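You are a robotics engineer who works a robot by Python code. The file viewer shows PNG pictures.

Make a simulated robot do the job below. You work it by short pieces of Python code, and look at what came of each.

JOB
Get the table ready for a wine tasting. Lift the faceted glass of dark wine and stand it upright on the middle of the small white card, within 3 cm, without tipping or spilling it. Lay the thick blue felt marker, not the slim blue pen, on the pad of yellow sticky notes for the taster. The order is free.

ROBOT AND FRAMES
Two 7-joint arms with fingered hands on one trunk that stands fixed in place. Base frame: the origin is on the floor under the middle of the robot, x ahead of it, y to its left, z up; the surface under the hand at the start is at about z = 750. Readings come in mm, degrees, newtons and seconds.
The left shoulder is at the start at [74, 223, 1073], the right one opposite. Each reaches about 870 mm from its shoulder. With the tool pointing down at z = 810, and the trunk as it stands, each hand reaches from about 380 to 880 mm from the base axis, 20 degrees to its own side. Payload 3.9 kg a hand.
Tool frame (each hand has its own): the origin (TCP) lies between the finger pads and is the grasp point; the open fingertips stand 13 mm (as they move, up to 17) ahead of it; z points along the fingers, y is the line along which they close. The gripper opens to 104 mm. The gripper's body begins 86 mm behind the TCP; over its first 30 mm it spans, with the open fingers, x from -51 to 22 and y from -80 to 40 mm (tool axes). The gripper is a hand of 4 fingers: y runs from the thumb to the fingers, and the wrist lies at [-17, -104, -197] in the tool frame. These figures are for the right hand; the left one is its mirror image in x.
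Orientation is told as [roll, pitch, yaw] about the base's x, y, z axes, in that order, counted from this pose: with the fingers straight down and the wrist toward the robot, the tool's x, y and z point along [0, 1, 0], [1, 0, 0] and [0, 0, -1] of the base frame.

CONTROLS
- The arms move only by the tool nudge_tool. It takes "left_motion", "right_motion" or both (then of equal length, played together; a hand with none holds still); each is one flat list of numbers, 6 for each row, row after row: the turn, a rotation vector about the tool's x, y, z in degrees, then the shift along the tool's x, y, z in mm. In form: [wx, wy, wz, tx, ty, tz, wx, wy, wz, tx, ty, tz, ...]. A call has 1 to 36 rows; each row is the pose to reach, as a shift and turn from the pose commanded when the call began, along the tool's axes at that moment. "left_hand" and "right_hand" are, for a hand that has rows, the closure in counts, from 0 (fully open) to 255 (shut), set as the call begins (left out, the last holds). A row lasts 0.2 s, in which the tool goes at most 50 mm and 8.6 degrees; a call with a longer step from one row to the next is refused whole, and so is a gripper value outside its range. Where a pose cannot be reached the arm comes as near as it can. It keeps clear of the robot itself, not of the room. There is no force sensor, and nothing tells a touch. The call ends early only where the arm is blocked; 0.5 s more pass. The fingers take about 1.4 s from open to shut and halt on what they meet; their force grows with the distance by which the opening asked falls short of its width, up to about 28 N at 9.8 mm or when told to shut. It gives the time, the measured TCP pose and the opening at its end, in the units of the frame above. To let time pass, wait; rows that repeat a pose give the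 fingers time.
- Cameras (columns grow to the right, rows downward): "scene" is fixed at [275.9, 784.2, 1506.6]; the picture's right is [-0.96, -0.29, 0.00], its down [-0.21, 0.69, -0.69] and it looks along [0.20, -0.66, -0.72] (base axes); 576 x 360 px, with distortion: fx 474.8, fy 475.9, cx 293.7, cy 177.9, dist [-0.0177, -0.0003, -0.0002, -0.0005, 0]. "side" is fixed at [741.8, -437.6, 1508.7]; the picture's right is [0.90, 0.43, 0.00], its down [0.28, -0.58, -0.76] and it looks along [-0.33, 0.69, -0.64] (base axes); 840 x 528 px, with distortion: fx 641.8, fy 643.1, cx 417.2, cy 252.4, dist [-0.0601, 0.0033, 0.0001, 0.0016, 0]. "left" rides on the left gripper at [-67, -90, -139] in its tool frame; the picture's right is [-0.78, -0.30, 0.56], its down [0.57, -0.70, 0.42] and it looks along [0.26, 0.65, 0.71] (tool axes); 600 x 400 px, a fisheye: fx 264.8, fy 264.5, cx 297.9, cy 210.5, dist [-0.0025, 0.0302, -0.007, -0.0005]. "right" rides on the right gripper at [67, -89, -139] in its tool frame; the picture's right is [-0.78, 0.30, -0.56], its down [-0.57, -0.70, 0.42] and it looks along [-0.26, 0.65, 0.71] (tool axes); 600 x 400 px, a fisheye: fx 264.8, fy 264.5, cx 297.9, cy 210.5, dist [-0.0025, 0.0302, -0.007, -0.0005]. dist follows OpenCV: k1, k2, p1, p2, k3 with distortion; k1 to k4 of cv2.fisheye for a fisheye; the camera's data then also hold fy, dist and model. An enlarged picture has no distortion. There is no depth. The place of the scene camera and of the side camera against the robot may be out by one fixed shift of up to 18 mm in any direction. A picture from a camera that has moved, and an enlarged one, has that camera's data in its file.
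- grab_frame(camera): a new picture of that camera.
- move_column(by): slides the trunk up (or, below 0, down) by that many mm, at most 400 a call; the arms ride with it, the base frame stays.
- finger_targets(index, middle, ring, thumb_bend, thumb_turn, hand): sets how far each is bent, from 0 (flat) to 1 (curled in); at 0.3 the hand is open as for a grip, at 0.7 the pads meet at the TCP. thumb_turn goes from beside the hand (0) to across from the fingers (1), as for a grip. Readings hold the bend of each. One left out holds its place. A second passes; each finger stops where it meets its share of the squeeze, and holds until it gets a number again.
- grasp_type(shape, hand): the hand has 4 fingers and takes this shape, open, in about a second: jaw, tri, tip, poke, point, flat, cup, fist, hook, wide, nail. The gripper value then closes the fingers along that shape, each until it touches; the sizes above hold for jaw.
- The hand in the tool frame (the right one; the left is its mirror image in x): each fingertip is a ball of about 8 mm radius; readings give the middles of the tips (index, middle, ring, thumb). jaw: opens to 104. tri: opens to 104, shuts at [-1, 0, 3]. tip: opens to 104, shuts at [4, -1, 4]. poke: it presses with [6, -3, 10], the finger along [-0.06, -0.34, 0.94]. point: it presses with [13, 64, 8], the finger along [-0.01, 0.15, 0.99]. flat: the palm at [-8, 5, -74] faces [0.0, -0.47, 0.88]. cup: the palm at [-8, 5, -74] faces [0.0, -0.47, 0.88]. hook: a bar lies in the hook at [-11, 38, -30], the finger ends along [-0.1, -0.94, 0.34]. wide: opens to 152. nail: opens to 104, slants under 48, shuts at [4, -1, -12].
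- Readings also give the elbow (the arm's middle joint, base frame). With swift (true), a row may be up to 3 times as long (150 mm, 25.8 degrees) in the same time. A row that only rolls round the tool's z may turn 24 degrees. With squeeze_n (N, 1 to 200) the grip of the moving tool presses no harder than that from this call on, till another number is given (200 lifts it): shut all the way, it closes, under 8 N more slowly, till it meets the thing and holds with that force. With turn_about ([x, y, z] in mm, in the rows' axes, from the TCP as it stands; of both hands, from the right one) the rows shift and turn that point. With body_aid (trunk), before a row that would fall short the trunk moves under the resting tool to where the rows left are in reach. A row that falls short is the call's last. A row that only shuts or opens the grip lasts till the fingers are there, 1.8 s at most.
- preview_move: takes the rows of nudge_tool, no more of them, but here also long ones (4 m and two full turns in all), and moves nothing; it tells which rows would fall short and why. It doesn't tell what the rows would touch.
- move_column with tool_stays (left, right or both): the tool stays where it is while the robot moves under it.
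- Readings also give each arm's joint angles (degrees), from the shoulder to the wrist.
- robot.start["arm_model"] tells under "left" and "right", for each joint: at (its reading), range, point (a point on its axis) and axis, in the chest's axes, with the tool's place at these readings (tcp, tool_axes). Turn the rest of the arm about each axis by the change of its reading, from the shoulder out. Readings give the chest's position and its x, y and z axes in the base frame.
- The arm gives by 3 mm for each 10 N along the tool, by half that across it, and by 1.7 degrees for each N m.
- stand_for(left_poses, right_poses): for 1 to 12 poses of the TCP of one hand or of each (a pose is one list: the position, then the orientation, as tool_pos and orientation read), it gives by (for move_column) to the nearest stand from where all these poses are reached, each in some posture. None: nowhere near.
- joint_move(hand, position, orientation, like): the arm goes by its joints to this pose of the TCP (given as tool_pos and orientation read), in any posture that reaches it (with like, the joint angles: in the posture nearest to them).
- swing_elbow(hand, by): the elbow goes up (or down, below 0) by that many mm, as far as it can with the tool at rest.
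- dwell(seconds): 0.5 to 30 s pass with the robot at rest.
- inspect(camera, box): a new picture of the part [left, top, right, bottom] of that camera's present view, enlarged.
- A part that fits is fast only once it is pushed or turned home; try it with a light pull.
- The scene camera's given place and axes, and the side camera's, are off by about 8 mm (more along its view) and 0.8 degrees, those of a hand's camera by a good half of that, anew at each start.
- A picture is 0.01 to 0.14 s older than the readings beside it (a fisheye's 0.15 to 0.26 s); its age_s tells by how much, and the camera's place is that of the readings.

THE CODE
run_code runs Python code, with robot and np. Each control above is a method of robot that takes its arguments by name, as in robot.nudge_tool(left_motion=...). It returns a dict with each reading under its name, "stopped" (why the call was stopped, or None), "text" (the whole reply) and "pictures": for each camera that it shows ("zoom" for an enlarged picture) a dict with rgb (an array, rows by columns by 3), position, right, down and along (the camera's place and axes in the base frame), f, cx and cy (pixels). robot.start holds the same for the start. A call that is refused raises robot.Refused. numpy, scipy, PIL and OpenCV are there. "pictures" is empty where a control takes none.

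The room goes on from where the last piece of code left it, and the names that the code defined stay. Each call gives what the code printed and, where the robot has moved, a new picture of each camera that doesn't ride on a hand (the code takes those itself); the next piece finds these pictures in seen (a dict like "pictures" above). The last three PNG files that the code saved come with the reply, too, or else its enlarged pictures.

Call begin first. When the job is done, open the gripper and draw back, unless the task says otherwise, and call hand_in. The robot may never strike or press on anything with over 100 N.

Request:
begin()

```text
The code runs in /workdir/runs/start0.
time: 0.0
left_tool_pos: [455.3, 429.4, 1118.6]
left_orientation: [0.0, 0.0, -0.1]
left_width: 103.8
left_shape: jaw
left_bend: [0.3, 0.3, 0.3, 0.3, 0.98]
left_fingertips: [[-12.2, 58.8, 2.3], [11.3, 60.0, 4.1], [35.1, 59.0, -0.9], [-0.2, -59.8, 1.4]]
left_joint angles: [12.6, 81.5, 34.4, 117.4, 85.5, -102.5, 25.7]
left_elbow: [121.9, 511.7, 1054.3]
right_tool_pos: [580.2, -83.7, 1017.2]
right_orientation: [0.0, -0.1, 0.0]
right_width: 103.6
right_shape: jaw
right_bend: [0.3, 0.3, 0.3, 0.3, 0.98]
right_fingertips: [[12.8, 58.6, 3.6], [-10.8, 60.5, 3.9], [-35.5, 59.0, 0.6], [0.0, -59.5, -0.2]]
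right_joint angles: [82.0, 60.0, -51.8, 98.2, -111.4, 87.4, -126.9]
right_elbow: [320.0, -392.1, 1129.6]
trunk travel left (down, up): [-525.0, 415.0]
chest position: [0.6, -0.2, 1072.2]
chest axes: [[1.0, -0.0002, -0.0002], [0.0002, 1.0, -0.0001], [0.0002, 0.0001, 1.0]]
at 0 s; pictures: scene, side
```

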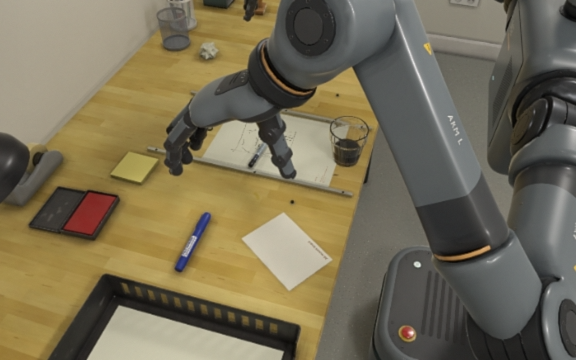

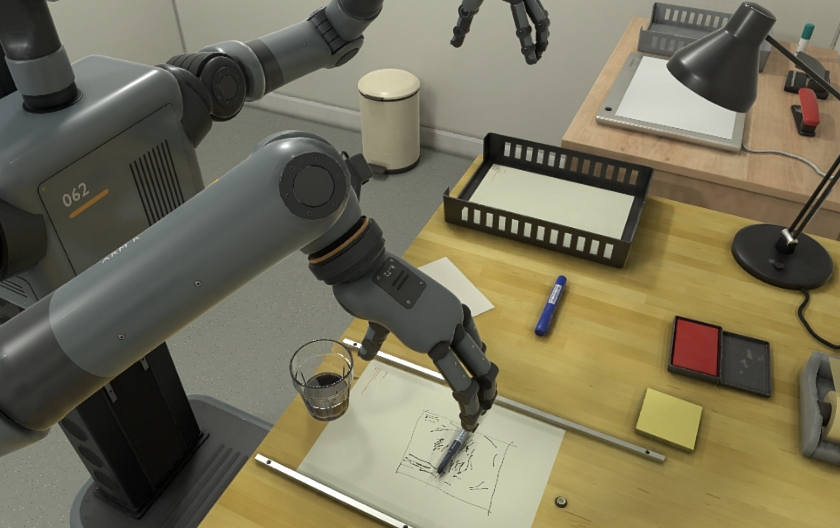

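```python
import numpy as np, cv2
from PIL import Image
print(robot.start.keys())
print(robot.start['arm_model'])
for k,v in robot.start['pictures'].items():
    print(k,{a:(b if a!='rgb' else b.shape) for a,b in v.items()})
def save(p,name,scale=1):
    im=Image.fromarray(p['rgb'])
    if scale!=1: im=im.resize((int(im.width*scale),int(im.height*scale)),Image.LANCZOS)
    im.save(name)
r=robot.grab_frame(camera='right'); pr=r['pictures']['right']; print({a:(b if a!='rgb' else b.shape) for a,b in pr.items()}); save(pr,'r.png',1.6)
r=robot.grab_frame(camera='left'); pl=r['pictures']['left']; save(pl,'l.png',1.6)
r=robot.inspect(camera='side',box=[260,310,400,440]); z=r['pictures']['zoom']; print({a:(b if a!='rgb' else b.shape) for a,b in z.items()}); save(z,'z.png')
```

```text
dict_keys(['stopped', 'text', 'time', 'left_tool_pos', 'left_orientation', 'left_width', 'left_shape', 'left_bend', 'left_fingertips', 'left_joint angles', 'left_elbow', 'right_tool_pos', 'right_orientation', 'right_width', 'right_shape', 'right_bend', 'right_fingertips', 'right_joint angles', 'right_elbow', 'trunk travel left (down, up)', 'chest position', 'chest axes', 'pictures', 'arm_model'])
{'left': {'at': [12.6, 81.46, 34.43, 117.4, 85.53, -102.5, 25.68], 'range': [[-66.0, 170.0], [-23.0, 147.0], [-147.0, 147.0], [2.0, 144.0], [-164.0, 164.0], [-115.0, 115.0], [-172.0, 172.0]], 'point': [[69.8, 153.4, 0.1], [74.3, 222.8, 0.6], [82.5, 308.3, -11.4], [122.4, 508.9, -18.0], [196.8, 489.3, 64.8], [350.8, 446.6, 243.6], [383.9, 446.6, 199.7]], 'axis': [[0.0, -0.9553, -0.2956], [0.9759, -0.0645, 0.2086], [-0.0947, -0.9858, 0.1384], [0.714, -0.1641, -0.6807], [-0.5723, 0.4233, -0.7024], [-0.3466, -0.9011, -0.2607], [-0.6018, 0.0004, 0.7987]], 'slides': [False, False, False, False, False, False, False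], 'tcp': [455.2, 429.8, 47.1], 'tool_axes': [[0.0005, 1.0, -0.0001], [1.0, -0.0005, -0.0001], [-0.0001, -0.0001, -1.0]]}, 'right': {'at': [81.97, 60.01, -51.83, 98.18, -111.41, 87.41, -126.89], 'range': [[-66.0, 170.0], [-23.0, 147.0], [-147.0, 147.0], [2.0, 144.0], [-164.0, 164.0], [-115.0, 115.0], [-172.0, 172.0]], 'point': [[69.8, -153.6, 0.1], [90.2, -217.9, 16.9], [153.2, -276.9, 25.9], [318.5, -393.3, 57.0], [397.7, -323.2, 96.9], [475.6, -101.0, 142.6], [508.7, -101.0, 98.7]], 'axis': [[0.0, -0.9554, 0.2954], [-0.1395, -0.2925, -0.946], [0.7263, -0.6796, 0.103], [-0.3063, -0.1858, 0.9336], [0.5057, 0.7991, 0.325], [-0.639, 0.6001, -0.4812], [0.6018, 0.0004, -0.7986]], 'slides': [False, False, False, False, False, False, False], 'tcp': [580.0, -84.2, -53.9], 'tool_axes': [[-0.0004, 1.0, 0.0002], [1.0, 0.0004, 0.0], [0.0, 0.0002, -1.0]]}}
scene {'position': array([ 275.9,  784.2, 1506.6]), 'right': array([-0.9566, -0.2914,  0.    ]), 'down': array([-0.2095,  0.6878, -0.695 ]), 'along': array([ 0.2025, -0.6648, -0.719 ]), 'f': 474.8, 'cx': 293.7, 'cy': 177.9, 'fy': 475.9, 'dist': array([-0.0177, -0.0003, -0.0002, -0.0005,  0.    ]), 'model': 'radial', 'age_s': 0.024, 'rgb': (360, 576, 3)}
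right {'position': array([ 490. ,  -17. , 1157.8]), 'right': array([ 0.2968, -0.7757,  0.557 ]), 'down': array([-0.7001, -0.5735, -0.4253]), 'along': array([ 0.6493, -0.2637, -0.7133]), 'f': 264.8, 'cx': 297.9, 'cy': 210.5, 'fy': 264.5, 'dist': array([-0.0025,  0.0302, -0.007 , -0.0005]), 'model': 'fisheye', 'age_s': 0.221, 'rgb': (400, 600, 3)}
left {'position': array([ 366. ,  362.7, 1257.2]), 'right': array([-0.2972, -0.7753, -0.5573]), 'down': array([-0.7002,  0.5737, -0.4248]), 'along': array([ 0.6491,  0.264 , -0.7134]), 'f': 264.8, 'cx': 297.9, 'cy': 210.5, 'fy': 264.5, 'dist': array([-0.0025,  0.0302, -0.007 , -0.0005]), 'model': 'fisheye', 'age_s': 0.181, 'rgb': (400, 600, 3)}
side {'position': array([ 741.8, -437.6, 1508.7]), 'right': array([0.9027, 0.4303, 0.    ]), 'down': array([ 0.2772, -0.5815, -0.7649]), 'along': array([-0.3291,  0.6905, -0.6441]), 'f': 641.8, 'cx': 417.2, 'cy': 252.4, 'fy': 643.1, 'dist': array([-0.0601,  0.0033,  0.0001,  0.0016,  0.    ]), 'model': 'radial', 'age_s': 0.027, 'rgb': (528, 840, 3)}
{'position': array([ 490. ,  -17. , 1157.8]), 'right': array([ 0.2968, -0.7757,  0.557 ]), 'down': array([-0.7001, -0.5735, -0.4253]), 'along': array([ 0.6493, -0.2637, -0.7133]), 'f': 264.8, 'cx': 297.9, 'cy': 210.5, 'fy': 264.5, 'dist': array([-0.0025,  0.0302, -0.007 , -0.0005]), 'model': 'fisheye', 'age_s': 0.221, 'rgb': (400, 600, 3)}
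{'position': array([ 741.8, -437.6, 1508.7]), 'right': array([0.9027, 0.4303, 0.    ]), 'down': array([ 0.2772, -0.5815, -0.7649]), 'along': array([-0.3291,  0.6905, -0.6441]), 'f': 2565.8, 'cx': 771.9, 'cy': -230.0, 'age_s': 0.027, 'rgb': (526, 840, 3)}
at 0 s; pictures: r.png, l.png, z.png
```

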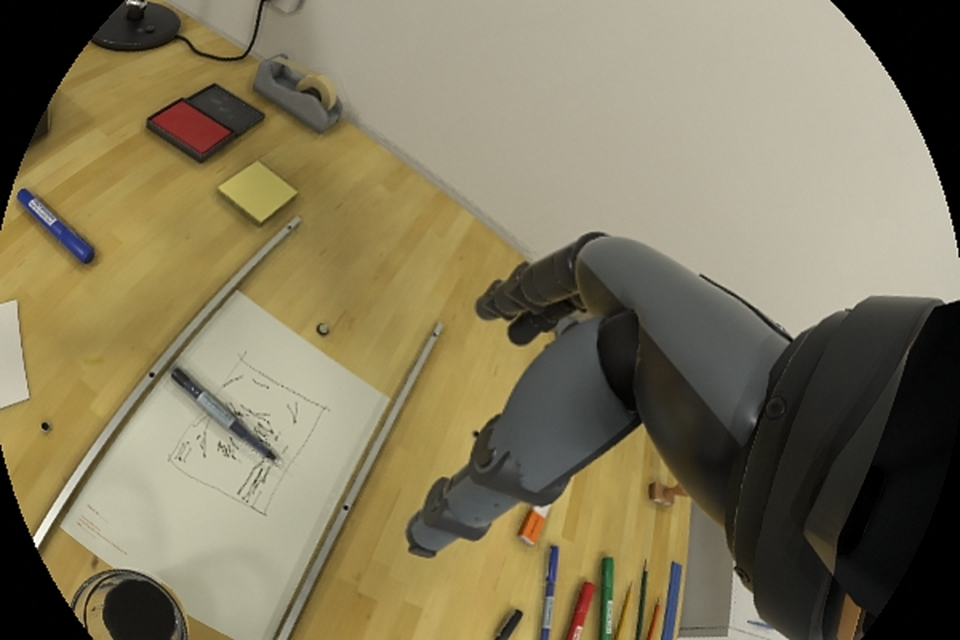

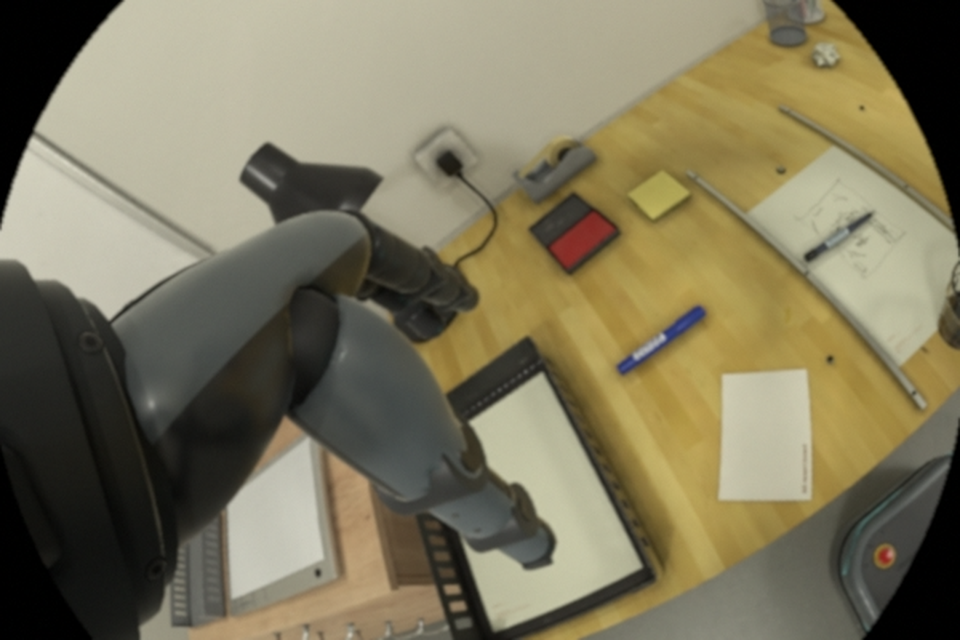

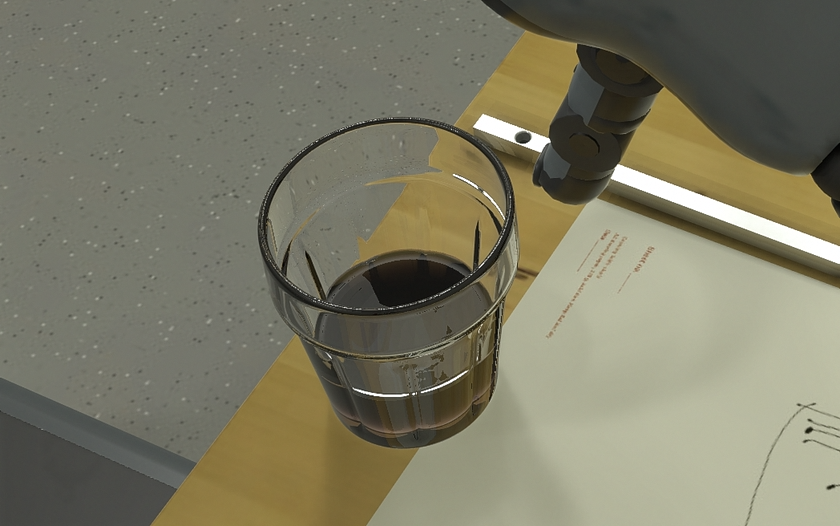

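```python
from scipy.spatial.transform import Rotation as Rot
from scipy.optimize import least_squares
def KD(p):
    K=np.array([[p['f'],0,p['cx']],[0,p.get('fy',p['f']),p['cy']],[0,0,1.]])
    return K,np.array(p.get('dist',np.zeros(5)),float)
def camR(p):
    M=np.array([p['right'],p['down'],p['along']],float)
    return M
def ray(p,uv):
    K,D=KD(p); pts=np.array(uv,float).reshape(-1,1,2)
    if p.get('model')=='fisheye': n=cv2.fisheye.undistortPoints(pts,K,D)
    else: n=cv2.undistortPoints(pts,K,D)
    n=n.reshape(-1,2); d=np.c_[n,np.ones(len(n))]@camR(p)
    d/=np.linalg.norm(d,axis=1)[:,None]
    return d if np.ndim(uv)>1 else d[0]
def proj(p,X):
    X1=np.atleast_2d(np.array(X,float)); c=(X1-p['position'])@camR(p).T
    K,D=KD(p)
    if p.get('model')=='fisheye':
        r=np.hypot(c[:,0],c[:,1]); th=np.arctan2(r,c[:,2]); td=th*(1+D[0]*th**2+D[1]*th**4+D[2]*th**6+D[3]*th**8)
        uv=np.c_[K[0,0]*td*c[:,0]/r+K[0,2],K[1,1]*td*c[:,1]/r+K[1,2]]
    else:
        uv=cv2.projectPoints(c,np.zeros(3),np.zeros(3),K,D)[0].reshape(-1,2)
    return uv if np.ndim(X)>1 else uv[0]
def onz(p,uv,z):
    d=ray(p,uv); o=np.array(p['position'],float)
    if d.ndim==1: return o+d*(z-o[2])/d[2]
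    return o+d*((z-o[2])/d[:,2])[:,None]
def tri(obs):
    A=np.zeros((3,3));b=np.zeros(3);L=[]
    for p,uv in obs:
        d=ray(p,uv);M=np.eye(3)-np.outer(d,d);A+=M;b+=M@p['position'];L.append((M,p['position']))
    X=np.linalg.solve(A,b)
    return X,[round(float(np.linalg.norm(M@(X-o))),1) for M,o in L]
np.set_printoptions(precision=1,suppress=True)
S0=robot.start['pictures']['scene'];D0=robot.start['pictures']['side']
def zoom(cam,box,name=None):
    z=robot.inspect(camera=cam,box=[int(v) for v in box])['pictures']['zoom']
    if name: save(z,name)
    return z
z1=zoom('scene',[160,190,360,310],'a.png')
z2=zoom('side',[500,250,760,460],'b.png')
z3=zoom('scene',[300,100,400,180],'c.png')
zg=z
for n,a,b in [('mk1',(207,214),(562,277)),('mk2',(178,270),(539,334)),('nut',(337,95),(561,501)),('card',(283,212),(494,307))]:
    print(n,tri([(S0,a),(D0,b)]),onz(S0,a,750),onz(D0,b,750))
```

```text
mk1 (array([609.1, 307. , 843. ]), [22.0, 22.0]) [630.2 235.8 750. ] [612.9 424.8 750. ]
mk2 (array([628. , 341.1, 696.3]), [23.2, 23.2]) [626.2 376.2 750. ] [616.8 277.1 750. ]
nut (array([586. , -80.3, 864.2]), [146.4, 146.4]) [ 467.9 -242.5  750. ] [728.6  13.3 750. ]
card (array([506.5, 238.4, 803.2]), [40.9, 40.9]) [481.6 184.9 750. ] [530.5 303.5 750. ]
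at 0 s; pictures: a.png, b.png, c.png
```

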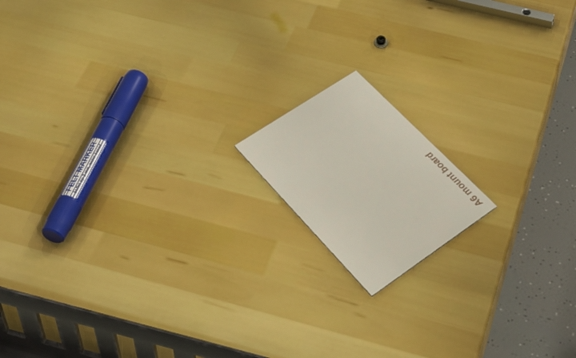

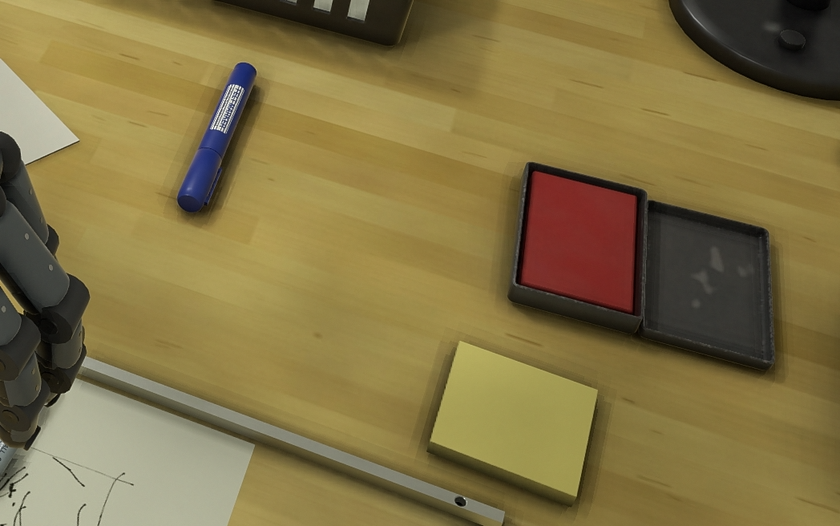

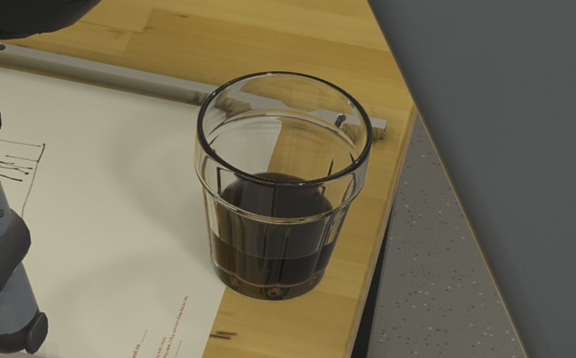

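```python
zr1=zoom('right',[0,40,240,200],'a.png')
zl1=zoom('left',[370,160,600,330],'b.png')
zs4=zoom('scene',[20,130,200,250],'c.png')
for q in (z1,z2,z3,zr1,zl1,zs4): print(q['rgb'].shape,q['f'],q['cx'],q['cy'],q['along'])
```

```text
(358, 576, 3) 1363.9 385.0 -28.0 [ 0.2 -0.7 -0.7]
(526, 840, 3) 1574.6 -111.2 5.9 [-0.3  0.7 -0.6]
(358, 576, 3) 2129.6 35.0 349.0 [ 0.2 -0.7 -0.7]
(600, 600, 3) 285.1 611.3 611.3 [ 0.6 -0.3 -0.7]
(600, 600, 3) 139.9 299.8 299.8 [ 0.6  0.3 -0.7]
(358, 576, 3) 1412.9 836.9 142.9 [ 0.2 -0.7 -0.7]
at 0 s; pictures: a.png, b.png, c.png
```

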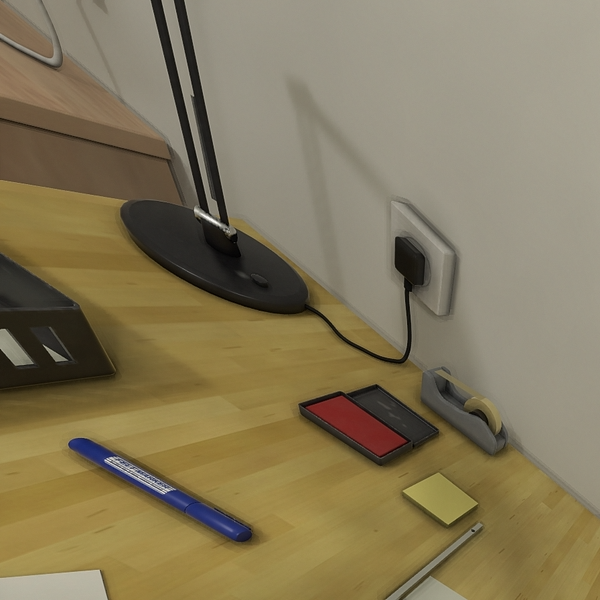

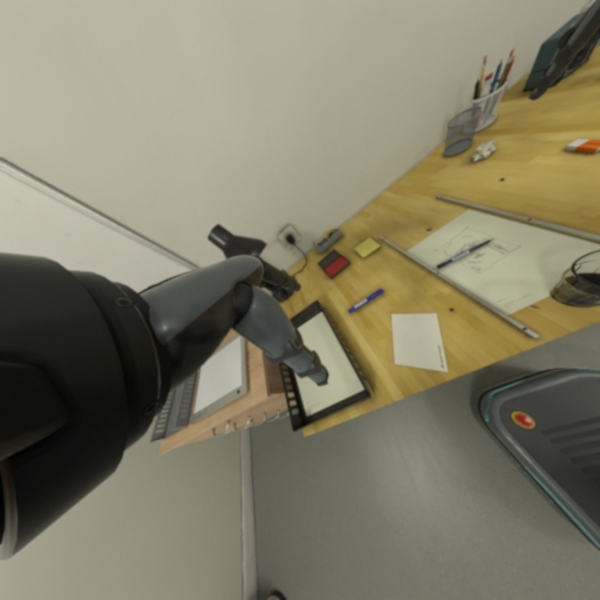

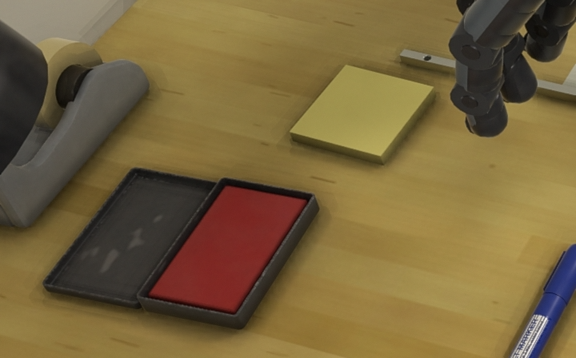

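```python
def s16(u,v): return ((u+.5)/1.6-.5,(v+.5)/1.6-.5)
OBS={
'n_pm':[('scene',zs4,(345,65)),('side',z2,(575,498)),('right',zr1,(478,503)),('left',pl,s16(662,170))],
'n_mm':[('scene',zs4,(435,86)),('side',z2,(430,442)),('right',zr1,(448,524)),('left',pl,s16(690,193))],
'n_mp':[('scene',zs4,(381,155)),('side',z2,(460,341)),('right',zr1,(403,491)),('left',pl,s16(653,219))],
'n_pp':[('scene',zs4,(290,131)),('side',z2,(598,390)),('right',zr1,(437,473)),('left',pl,s16(628,196))],
'cA':[('scene',z1,(356,71)),('left',pl,s16(806,369)),('right',pr,s16(30,399))],
'cB':[('scene',z1,(496,207)),('left',pl,s16(811,499))],
'cC':[('scene',z1,(371,295)),('left',pl,s16(719,499)),('side',D0,(446,257))],
'cD':[('scene',z1,(235,146)),('left',pl,s16(722,374)),('side',z2,(79,141)),('right',zr1,(100,570))],
'h1':[('scene',zs4,(427,58)),('side',z2,(460,501)),('right',zr1,(473,531))],
'h2':[('scene',z1,(527,12)),('side',zg,(523,137))],
'scr':[('scene',z1,(381,41)),('right',pr,s16(46,427)),('left',pl,s16(830,358))],
'nut':[('side',D0,(561,501)),('right',pr,s16(322,329)),('left',pl,s16(781,170))],
'm_cap':[('scene',z1,(135,81)),('side',z2,(191,199)),('right',zr1,(241,533)),('left',pl,s16(699,313))],
'm_end':[('scene',z1,(54,232)),('side',z2,(245,72)),('right',zr1,(78,445)),('left',pl,s16(623,368))],
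}
for k,o in OBS.items(): print(k,tri([(p,uv) for c,p,uv in o]))
def corr(p,c):
    q=dict(p); R=Rot.from_rotvec(np.radians(c[3:6])).as_matrix()
    q['position']=np.array(p['position'])+c[:3]
    for a in('right','down','along'): q[a]=R@p[a]
    return q
cams=['scene','side','right','left']; names=list(OBS)
def res(x):
    C={c:x[6*i:6*i+6] for i,c in enumerate(cams)}; P=x[24:].reshape(-1,3); r=[]
    for n,X in zip(names,P):
        for c,p,uv in OBS[n]:
            q=corr(p,C[c]); r+=list((proj(q,X)-uv)/ (1.0 if p['f']<1000 else 1.5))
    for c in cams:
        s=(10,0.6) if c in('scene','side') else (2.5,0.3)
        r+=list(C[c][:3]/s[0])+list(C[c][3:]/s[1])
    D=dict(zip(names,P))
    r+=[(D[k][2]-D['cA'][2])/0.5 for k in('cB','cC','cD')]+[(D[k][2]-D['n_pm'][2])/0.5 for k in('n_mm','n_mp','n_pp')]
    return np.array(r)
x0=np.r_[np.zeros(24),np.concatenate([tri([(p,uv) for c,p,uv in OBS[n]])[0] for n in names])]
sol=least_squares(res,x0); print(sol.cost)
CC={c:sol.x[6*i:6*i+6] for i,c in enumerate(cams)}; print(CC)
PT=dict(zip(names,sol.x[24:].reshape(-1,3)))
for k,v in PT.items(): print(k,v)
print([np.linalg.norm(PT[a]-PT[b]) for a,b in[('cA','cB'),('cB','cC'),('cC','cD'),('cD','cA'),('n_pm','n_mm'),('n_mm','n_mp'),('m_cap','m_end')]])
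```

```text
n_pm (array([863.8, 136.5, 772.5]), [1.7, 6.0, 4.4, 3.1])
n_mm (array([788. , 138. , 773.5]), [0.5, 5.9, 3.3, 3.0])
n_mp (array([790.9, 211.9, 773. ]), [0.8, 7.6, 5.3, 3.4])
n_pp (array([865. , 211. , 771.7]), [2.3, 8.8, 6.0, 4.6])
cA (array([481.5, 192. , 755.1]), [3.6, 2.2, 4.7])
cB (array([356.4, 276.6, 759.1]), [1.6, 1.6])
cC (array([414.3, 364.9, 767.7]), [2.8, 2.9, 2.0])
cD (array([537.9, 280.6, 762.6]), [3.1, 1.2, 7.1, 8.0])
h1 (array([810.2, 110. , 771.2]), [0.7, 5.3, 5.6])
h2 (array([372.7, 114.7, 772.7]), [0.8, 0.8])
scr (array([472.7, 161. , 757.1]), [3.9, 5.2, 2.0])
nut (array([725.5,   2.2, 764.6]), [4.0, 0.1, 3.9])
m_cap (array([620.8, 255.1, 770.5]), [1.5, 6.8, 7.5, 3.1])
m_end (array([618.5, 381.3, 771.6]), [3.1, 8.8, 6.1, 4.1])
15.577775047504415
{'scene': array([ 7.2,  2. , -7.4,  0.2,  0.1,  0.1]), 'side': array([  7.4,  -2.9, -13.8,  -0.2,  -0. ,   0.1]), 'right': array([-2.4, -1.4,  2.6, -0.2, -0.1, -0.1]), 'left': array([ 1.5,  1.4, -1.3,  0.3, -0. ,  0.4])}
n_pm [874.9 136.6 757.5]
n_mm [798.6 138.1 757.5]
n_mp [801.1 213.8 757.5]
n_pp [876.7 212.6 757.5]
cA [484.6 195.7 746.8]
cB [361.  278.9 746.8]
cC [419.9 365.3 746.8]
cD [543.5 282.7 746.8]
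h1 [820.3 109.5 755.1]
h2 [379.4 110.5 753.6]
scr [475.8 164.2 747.8]
nut [735.9  -1.  748.4]
m_cap [628.1 256.4 755.2]
m_end [624.5 386.6 757. ]
[np.float64(149.0161207873633), np.float64(104.66525245783252), np.float64(148.6129233346865), np.float64(105.11288336271753), np.float64(76.3281419236642), np.float64(75.68663386325716), np.float64(130.35630932946844)]
at 0 s; pictures: none, as the robot has not moved
```

```python
def cs(p): return corr(p,CC['scene'])
def cd(p): return corr(p,CC['side'])
def cr(p): return corr(p,CC['right'])
rimS=[(199,130),(212,100),(245,79),(285,73),(330,83),(360,105),(372,135),(360,163),(330,179),(290,184),(245,175),(212,156)]
rimD=[(262,222),(275,180),(310,144),(360,123),(400,119),(450,128),(495,162),(512,205),(500,250),(460,287),(410,307),(360,311),(310,298),(273,262)]
def rr(x):
    r=[]
    for p,pts in((cs(z3),rimS),(cd(zg),rimD)):
        X=onz(p,pts,x[2]); r+=list(np.hypot(X[:,0]-x[0],X[:,1]-x[1])-x[3])
    return r
s=least_squares(rr,[400,0,840,40]); print(s.x,np.array(s.fun))
G=s.x
def circ(c,z,r,n=90):
    a=np.linspace(0,2*np.pi,n); return np.c_[c[0]+r*np.cos(a),c[1]+r*np.sin(a),np.full(n,z)]
def overlay(p,curves,name,scale=1):
    im=cv2.resize(p['rgb'],None,fx=scale,fy=scale,interpolation=cv2.INTER_CUBIC).copy()
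    cols=[(255,0,0),(0,255,0),(0,128,255),(255,0,255),(0,255,255)]
    for i,c in enumerate(curves):
        for u,v in proj(p,np.atleast_2d(c)):
            if abs(u)<5000 and abs(v)<5000: cv2.circle(im,(int(round((u+.5)*scale-.5)),int(round((v+.5)*scale-.5))),1,cols[i%5],-1)
    Image.fromarray(im).save(name)
cv=[circ(G,G[2],G[3]),circ(G,747,29),circ(G,G[2]-25,G[3]),circ(G,780,32)]
overlay(cs(z3),cv,'a.png',1.6); overlay(cd(zg),cv,'b.png',1.2)
```

```text
[396.2   1.7 835.9  41. ] [ 1.  -0.9 -0.4  0.5  0.5 -0.2 -0.2  0.5 -0.2 -0.5 -0.3  1.2 -0.1  0.3
  0.7  0.3 -0.3 -0.6 -1.   0.   0.7  0.1 -0.3 -0.2 -0.  -0.6]
at 0 s; pictures: a.png, b.png
```

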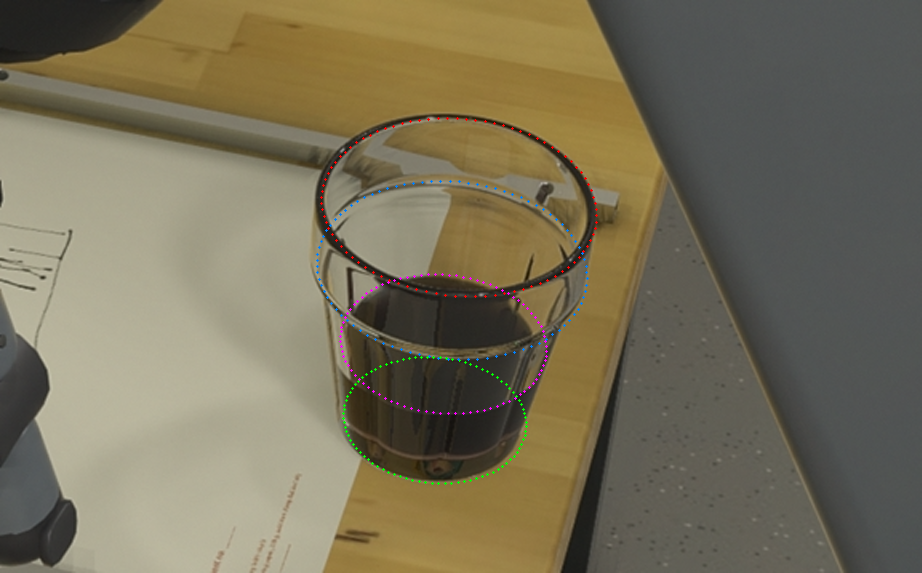

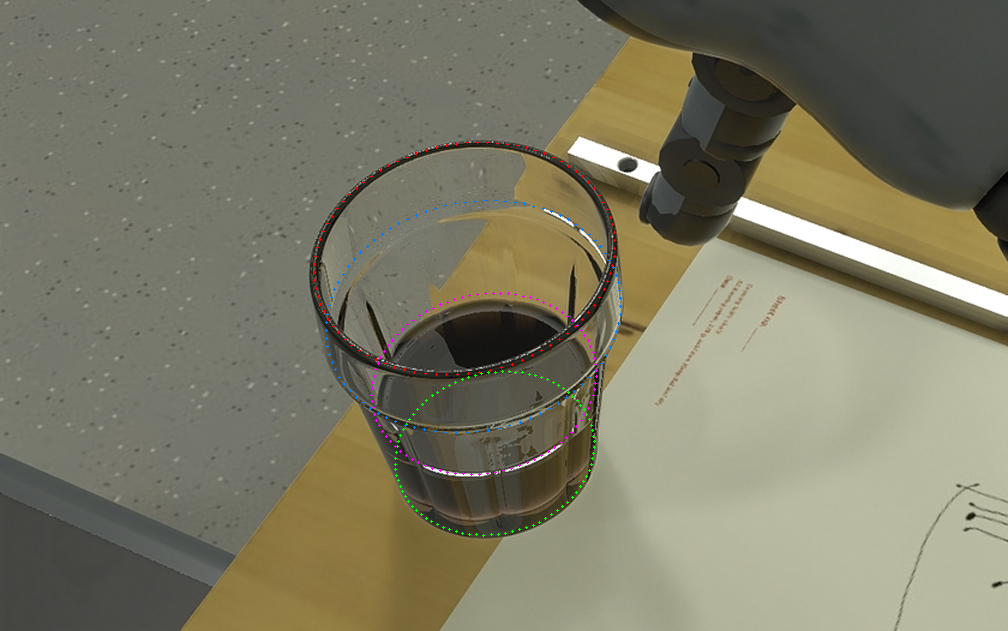

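```python
R0=np.array([[0,1,0],[1,0,0],[0,0,-1.]]).T
def Rof(o): return Rot.from_euler('xyz',o,degrees=True).as_matrix()@R0
def oof(R): return Rot.from_matrix(R@R0.T).as_euler('xyz',degrees=True)
ST=dict(robot.start)
CMD={h:(np.array(ST[h+'_tool_pos'],float),Rof(ST[h+'_orientation'])) for h in('left','right')}
def show(r,hs=('left','right')):
    global ST
    ST=r
    print('t',r.get('time'),'stopped',r.get('stopped'),'chest',r.get('chest position'))
    for h in hs:
        print(h,r[h+'_tool_pos'],r[h+'_orientation'],'w',r[h+'_width'],'bend',r[h+'_bend'],'\n  tips',r[h+'_fingertips'],'\n  q',r[h+'_joint angles'],'elbow',r[h+'_elbow'])
def rows_to(h,pos,ori,n=None,v=30,w=6,smooth=True):
    p0,Ra=CMD[h]; p1=np.array(pos,float); Rb=Rof(ori)
    rv=Rot.from_matrix(Ra.T@Rb).as_rotvec(degrees=True); t=Ra.T@(p1-p0)
    k=1.57 if smooth else 1
    if n is None: n=int(min(36,max(2,np.ceil(k*np.linalg.norm(t)/v),np.ceil(k*np.linalg.norm(rv)/w))))
    s=np.arange(1,n+1)/n
    if smooth: s=(1-np.cos(np.pi*s))/2
    return [float(a) for si in s for a in np.r_[rv*si,t*si]]
def go(h,pos,ori,n=None,v=30,w=6,grip=None,quiet=False,**kw):
    rows=rows_to(h,pos,ori,n,v,w)
    a={h+'_motion':rows}
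    if grip is not None: a[h+'_hand']=grip
    r=robot.nudge_tool(**a,**kw)
    CMD[h]=(np.array(pos,float),Rof(ori))
    e=np.linalg.norm(np.array(r[h+'_tool_pos'])-pos)
    if r['stopped'] or e>4: print('!!',e,r['text'])
    show(r,() if quiet else (h,)); return r
def prev(h,poses):
    p0,Ra=CMD[h]; rows=[]
    for pos,ori in poses:
        rows+=list(Rot.from_matrix(Ra.T@Rof(ori)).as_rotvec(degrees=True))+list(Ra.T@(np.array(pos,float)-p0))
    r=robot.preview_move(**{h+'_motion':[float(a) for a in rows]}); print(r['text']); return r
for yaw in(0,-20,20,45,-45):
    print(yaw,robot.stand_for(left_poses=[[838,175,768,0,0,yaw]])['text'])
print('right',robot.stand_for(right_poses=[[838,175,768,0,0,30]])['text'])
for yaw in(0,-30,-60):
    print(yaw,robot.stand_for(left_poses=[[396,2,820,0,0,yaw],[396,2,900,0,0,yaw],[452,281,820,0,0,yaw]])['text'])
prev('left',[([452,281,950],[0,0,0]),([396,2,920],[0,0,-45]),([396,2,820],[0,0,-45])])
prev('left',[([626,321,900],[0,0,0]),([626,321,757],[0,0,0]),([626,321,850],[0,0,0]),([838,175,830],[0,0,0]),([838,175,768],[0,0,0])])
print('lamp',tri([(cd(D0),(712,88)),(corr(pl,CC['left']),s16(335,205))]), onz(cd(D0),(783,262),760))
```

```text
0 by: None
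-20 by: None
20 by: None
45 by: None
-45 by: None
right by: None
0 by: 0.0
-30 by: 0.0
-60 by: 0.0
left hand would fall short: row 2, 3 (row 2: joint 1, 4 at its end (1 is at the shoulder); short by 272.0 mm and 43.0 degrees; another posture of the arm reaches the last pose; with body_aid the robot looks for a place from which the rows are in reach)
left fingertips at the last pose, as now bent (base frame): [[430.0, -48.0, 818.0], [447.0, -32.0, 817.0], [464.0, -15.0, 821.0], [354.0, 45.0, 820.0]]
left hand would fall short: row 4, 5 (row 4: the arm is stretched; short by 9.0 mm and 0.0 degrees; the last pose is in reach with the trunk moved by -100.0 mm; with body_aid the robot looks for a place from which the rows are in reach)
left fingertips at the last pose, as now bent (base frame): [[897.0, 164.0, 766.0], [898.0, 187.0, 765.0], [898.0, 211.0, 769.0], [778.0, 176.0, 768.0]]
lamp (array([ 768.3,  506.1, 1096.7]), [10.5, 10.5]) [969.8 594.3 760. ]
at 0 s; pictures: scene, side
```

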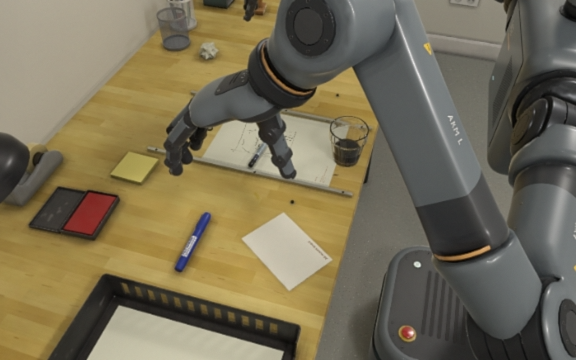

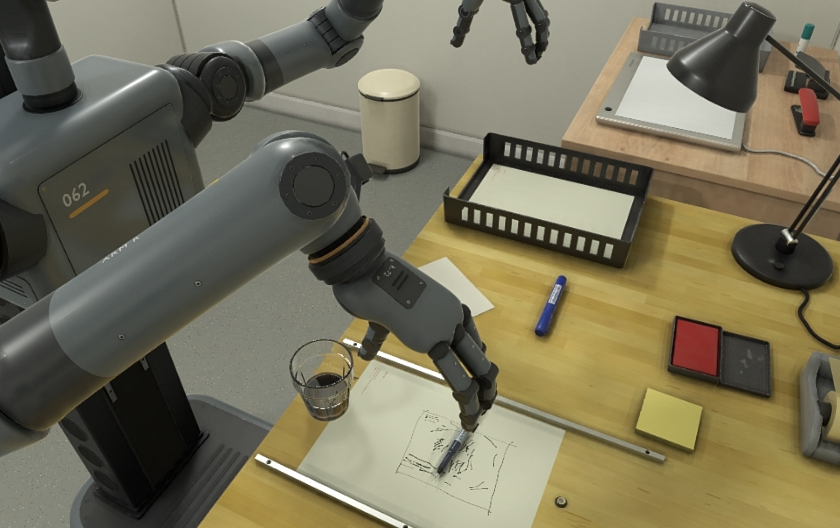

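```python
AM=robot.start['arm_model']
def fk(h,q,chz=1072.2):
    m=AM[h]; R=np.eye(3); t=np.zeros(3); pts=[]
    for i in range(7):
        p=np.array(m['point'][i]); a=np.array(m['axis'][i]); a=a/np.linalg.norm(a)
        pts.append(R@p+t)
        Ri=Rot.from_rotvec(a*np.radians(q[i]-m['at'][i])).as_matrix()
        t=R@(p-Ri@p)+t; R=R@Ri
    o=np.array([0.6,-0.2,chz])
    return R@np.array(m['tcp'])+t+o, R@np.array(m['tool_axes']).T, np.array(pts)+o
def ik(h,pos,ori,q0,chz=1072.2,wq=0.01,mar=3):
    lo,hi=np.array(AM[h]['range']).T; Rb=Rof(ori); q0=np.clip(q0,lo+mar+.1,hi-mar-.1)
    def f(q):
        p,R,_=fk(h,q,chz); return np.r_[p-pos,3*Rot.from_matrix(R@Rb.T).as_rotvec(degrees=True),wq*(q-q0)]
    s=least_squares(f,q0,bounds=(lo+mar,hi-mar),max_nfev=60)
    return s.x,np.linalg.norm(s.fun[:6])
rng=np.random.default_rng(0)
def allik(h,pos,ori,chz=1072.2,n=25):
    lo,hi=np.array(AM[h]['range']).T; out=[]
    for i in range(n):
        q,e=ik(h,np.array(pos,float),ori,rng.uniform(lo,hi),chz)
        if e<2: out.append(q)
    out.sort(key=lambda q:(np.sign(q[5]),fk(h,q,chz)[2][3][2]))
    for q in out: print('  ',q.round(0),'elbow',fk(h,q,chz)[2][3].round(0))
    return out
for pos,ori in[([396,2,820],[0,0,-45]),([452,281,820],[0,0,-20]),([626,321,757],[0,0,0])]:
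    print(pos,ori); allik('left',pos,ori,n=16)
for chz in(1072,1020,970,920):
    for yaw in (-30,-15,0,20):
        q,e=ik('left',np.array([838,175,768.]),[0,0,yaw],np.array([80,30,50,30,100,-80,120.]),chz,mar=0.5); print(chz,yaw,q.round(0),round(e,1))
```

```text
[396, 2, 820] [0, 0, -45]
   [  6.   9. -40. 139.  11. -99.   6.] elbow [127. 250. 788.]
   [   7.   10.  -17.  132. -155.   98.  169.] elbow [137. 260. 791.]
   [   7.   10.  -17.  132. -155.   98.  169.] elbow [137. 260. 791.]
   [  60.   62.  -62.  129. -121.   60. -142.] elbow [ 288.  427. 1041.]
   [  95.   64.  -96.  129. -118.   42. -125.] elbow [ 308.  395. 1167.]
   [ 114.   59. -113.  129. -118.   32. -114.] elbow [ 308.  354. 1230.]
[452, 281, 820] [0, 0, -20]
   [ -3.  21.   6. 139.  33. -97.  -3.] elbow [ 82. 330. 802.]
   [ -8.  41.   4. 140.  43. -84.   9.] elbow [ 59. 414. 854.]
   [-11.  55.   2. 140.  49. -74.  17.] elbow [ 51. 461. 907.]
   [ 123.  -20.  139.  125.  -56.  -78. -107.] elbow [ 303.   28. 1164.]
   [ -0. 117. -27. 141.  48. -23.  58.] elbow [  97.  486. 1193.]
   [-20. 135. -15. 127. -23.  -0. 138.] elbow [ 135.  436. 1257.]
   [   9.   -9.   38.  130. -161.  109.  133.] elbow [138. 192. 791.]
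   [ -15.   97.    3.  121.  -97.   40. -169.] elbow [  81.  511. 1102.]
   [ -43.  111.   25.  119.  -88.   27. -168.] elbow [  99.  494. 1168.]
   [-20. 133. -10. 123. -53.   6. 169.] elbow [ 133.  443. 1249.]
   [-20. 135. -14. 126. -33.   2. 149.] elbow [ 135.  437. 1256.]
[626, 321, 757] [0, 0, 0]
   [ 34.  71. -49. 104.  45. -51.  50.] elbow [ 202.  476. 1002.]
   [ 40.  75. -57. 105.  46. -47.  54.] elbow [ 208.  479. 1026.]
   [ 56.  80. -79. 105.  47. -40.  62.] elbow [ 222.  478. 1072.]
   [ 70.  81. -97. 105.  46. -34.  69.] elbow [ 233.  471. 1104.]
   [  90.   78. -124.  104.   42.  -25.   82.] elbow [ 253.  452. 1149.]
   [  94.   77. -129.  104.   40.  -23.   86.] elbow [ 257.  446. 1158.]
   [  26.   61.  -23.   86. -125.   58. -162.] elbow [201. 459. 958.]
   [105. -15. 144. 103. 139.  53.  85.] elbow [ 343.   72. 1096.]
   [105. -15. 144. 103. 139.  53.  85.] elbow [ 343.   72. 1096.]
   [  84.   78. -107.   86.  -98.   27. -144.] elbow [ 255.  453. 1135.]
   [  95.   75. -124.   85.  -91.   21. -143.] elbow [ 268.  436. 1162.]
1072 -30 [ 82.  11. 142.  20.  97.  42. 114.] 23.0
1072 -15 [ 83.  10. 137.  21.  92.  38. 135.] 13.3
1072 0 [ 83.   7. 122.  21.  91.  37. 160.] 8.4
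1072 20 [  82.   14. -110.   21.   89.  -42.   58.] 10.4
1020 -30 [ 87.  13. 143.  21.  91.  47. 118.] 17.3
1020 -15 [ 87.  11. 133.  21.  92.  44. 139.] 7.6
1020 0 [ 87.   8. 118.  21.  92.  44. 162.] 2.7
1020 20 [  86.   16. -104.   21.   88.  -48.   54.] 4.7
970 -30 [ 91.  14. 137.  21.  94.  52. 122.] 14.5
970 -15 [ 91.  12. 130.  21.  92.  49. 141.] 5.0
970 0 [ 89.   8. 107.  21. 101.  51. 164.] 0.2
970 20 [ 90.  17. -99.  21.  86. -54.  50.] 2.1
920 -30 [ 95.  15. 135.  21.  94.  56. 125.] 14.3
920 -15 [ 95.  13. 127.  21.  92.  54. 143.] 4.8
920 0 [ 93.  10. 105.  21. 101.  56. 165.] 0.2
920 20 [ 94.  18. -96.  21.  86. -58.  48.] 2.0
at 0 s; pictures: none, as the robot has not moved
```

```python
for pos,ori in[([396,2,820],[0,0,45]),([452,281,820],[0,0,60])]:
    print(pos,ori); allik('right',pos,ori,n=10)
prev('right',[([560,60,980],[0,0,30]),([480,60,960],[0,0,70])])
VW=[]
def snap(h,name=None,scale=1.6):
    r=robot.grab_frame(camera=h); p=r['pictures'][h]
    p['hand']=h; p['tcp']=np.array(ST[h+'_tool_pos']); p['R']=Rof(ST[h+'_orientation']); VW.append(p)
    if name: save(p,name,scale)
    return p
go('right',[560,60,980],[0,0,30])
v1=snap('right','a.png',2)
```

```text
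[396, 2, 820] [0, 0, 45]
   [   4.    4.  -40.  137.    7. -100.    2.] elbow [ 116. -226.  785.]
   [ 122.   55. -138.  141.   16.  -30.  109.] elbow [ 303. -338. 1253.]
   [ 115.   57. -114.  128. -119.   32. -112.] elbow [ 310. -346. 1237.]
   [ 122.   54. -120.  128. -120.   28. -106.] elbow [ 306. -324. 1260.]
   [ 148.   28. -134.  133. -161.   19.  -36.] elbow [ 253. -175. 1340.]
[452, 281, 820] [0, 0, 60]
   [ 45. -15. -50.  84.  20. -80.  14.] elbow [ 262. -101.  881.]
   [ 95.  12. -92.  92.  61. -44.  55.] elbow [ 376. -158. 1099.]
right hand would fall short: row 2 (row 2: joint 7 at its end (1 is at the shoulder); short by 26.0 mm and 13.0 degrees; another posture of the arm reaches the last pose; with body_aid the robot looks for a place from which the rows are in reach)
right fingertips at the last pose, as now bent (base frame): [[489.0, 119.0, 958.0], [511.0, 112.0, 957.0], [533.0, 103.0, 961.0], [459.0, 3.0, 960.0]]
t 2.1 stopped None chest [0.5, -0.2, 1072.2]
right [558.9, 61.7, 981.6] [0.1, 0.3, 30.1] w 103.6 bend [0.3, 0.3, 0.3, 0.3, 0.98] 
  tips [[12.8, 58.6, 3.6], [-10.8, 60.5, 3.9], [-34.9, 60.7, 0.5], [0.0, -59.5, -0.2]] 
  q [83.0, 42.4, -55.4, 90.6, -109.1, 75.5, -145.5] elbow [364.3, -319.5, 1105.9]
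at 2 s; pictures: scene, side, a.png
```

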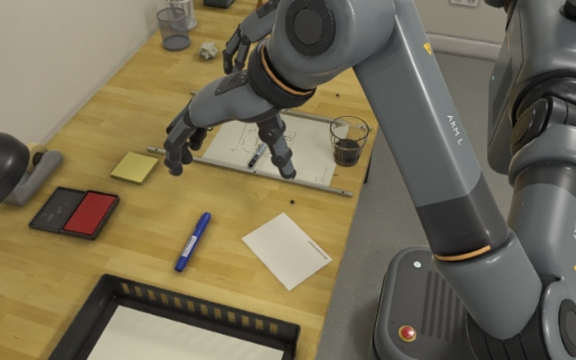

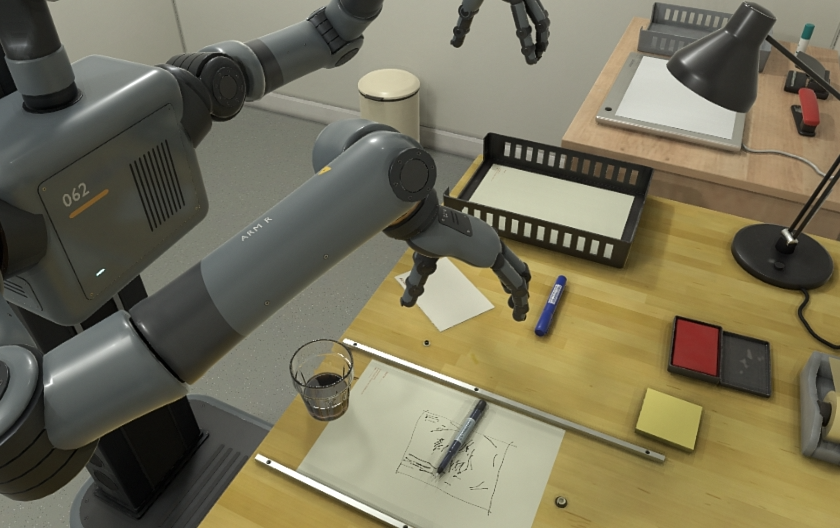

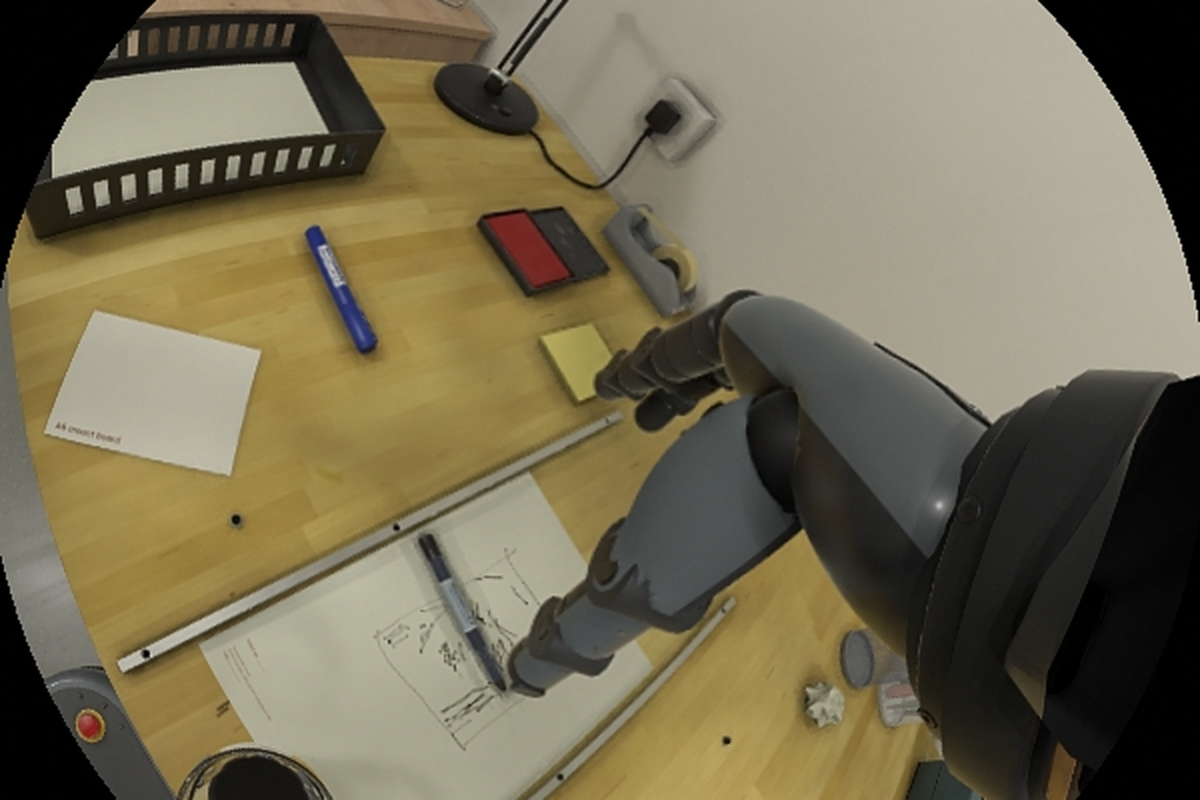

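```python
go('right',[680,120,900],[0,0,15])
v2=snap('right','a.png',2)
go('right',[520,-140,930],[0,0,40])
v3=snap('right','b.png',2)
```

```text
t 4.4 stopped None chest [0.6, -0.1, 1072.2]
right [679.5, 120.2, 901.5] [-0.1, 0.4, 14.9] w 103.8 bend [0.3, 0.3, 0.3, 0.3, 0.98] 
  tips [[12.8, 58.6, 3.6], [-10.8, 60.5, 3.9], [-34.9, 60.7, 0.5], [0.0, -59.5, -0.2]] 
  q [87.4, 18.7, -62.7, 51.7, -119.2, 66.5, -142.7] elbow [378.4, -199.9, 1087.3]
!! 14.415963373982299 time: 7.8
left_tool_pos: [454.9, 430.8, 1118.2]
left_orientation: [-0.1, 0.0, -0.1]
left_width: 103.8
left_shape: jaw
left_bend: [0.3, 0.3, 0.3, 0.3, 0.98]
left_fingertips: [[-12.2, 58.8, 2.3], [11.3, 60.0, 4.1], [35.1, 59.0, -0.9], [-0.2, -59.8, 1.4]]
left_joint angles: [12.4, 81.2, 34.5, 117.6, 85.3, -102.4, 25.6]
left_elbow: [125.3, 508.5, 1053.4]
right_tool_pos: [527.3, -127.7, 928.2]
right_orientation: [0.1, 0.0, 38.4]
right_width: 103.8
right_shape: jaw
right_bend: [0.3, 0.3, 0.3, 0.3, 0.98]
right_fingertips: [[12.8, 58.6, 3.6], [-10.8, 60.5, 3.9], [-34.9, 60.7, 0.5], [0.0, -59.5, -0.2]]
right_joint angles: [61.3, 78.4, -50.8, 109.7, -90.6, 58.2, -172.2]
right_elbow: [235.7, -470.1, 1099.9]
right hand out of reach, approached as far as the arm can: row 15 (row 15: joint 7 at its end (1 is at the shoulder); short by 6.0 mm and 1.0 degrees)
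right joints allow a turn about the tool's z of: [360.0, 0.0]
trunk travel left (down, up): [-525.0, 415.0]
chest position: [-0.0, 0.5, 1072.8]
chest axes: [[1.0, 0.0, -0.0005], [0.0, 1.0, -0.0002], [0.0005, 0.0002, 1.0]]
t 7.8 stopped None chest [-0.0, 0.5, 1072.8]
right [527.3, -127.7, 928.2] [0.1, 0.0, 38.4] w 103.8 bend [0.3, 0.3, 0.3, 0.3, 0.98] 
  tips [[12.8, 58.6, 3.6], [-10.8, 60.5, 3.9], [-34.9, 60.7, 0.5], [0.0, -59.5, -0.2]] 
  q [61.3, 78.4, -50.8, 109.7, -90.6, 58.2, -172.2] elbow [235.7, -470.1, 1099.9]
at 8 s; pictures: scene, side, a.png, b.png
```

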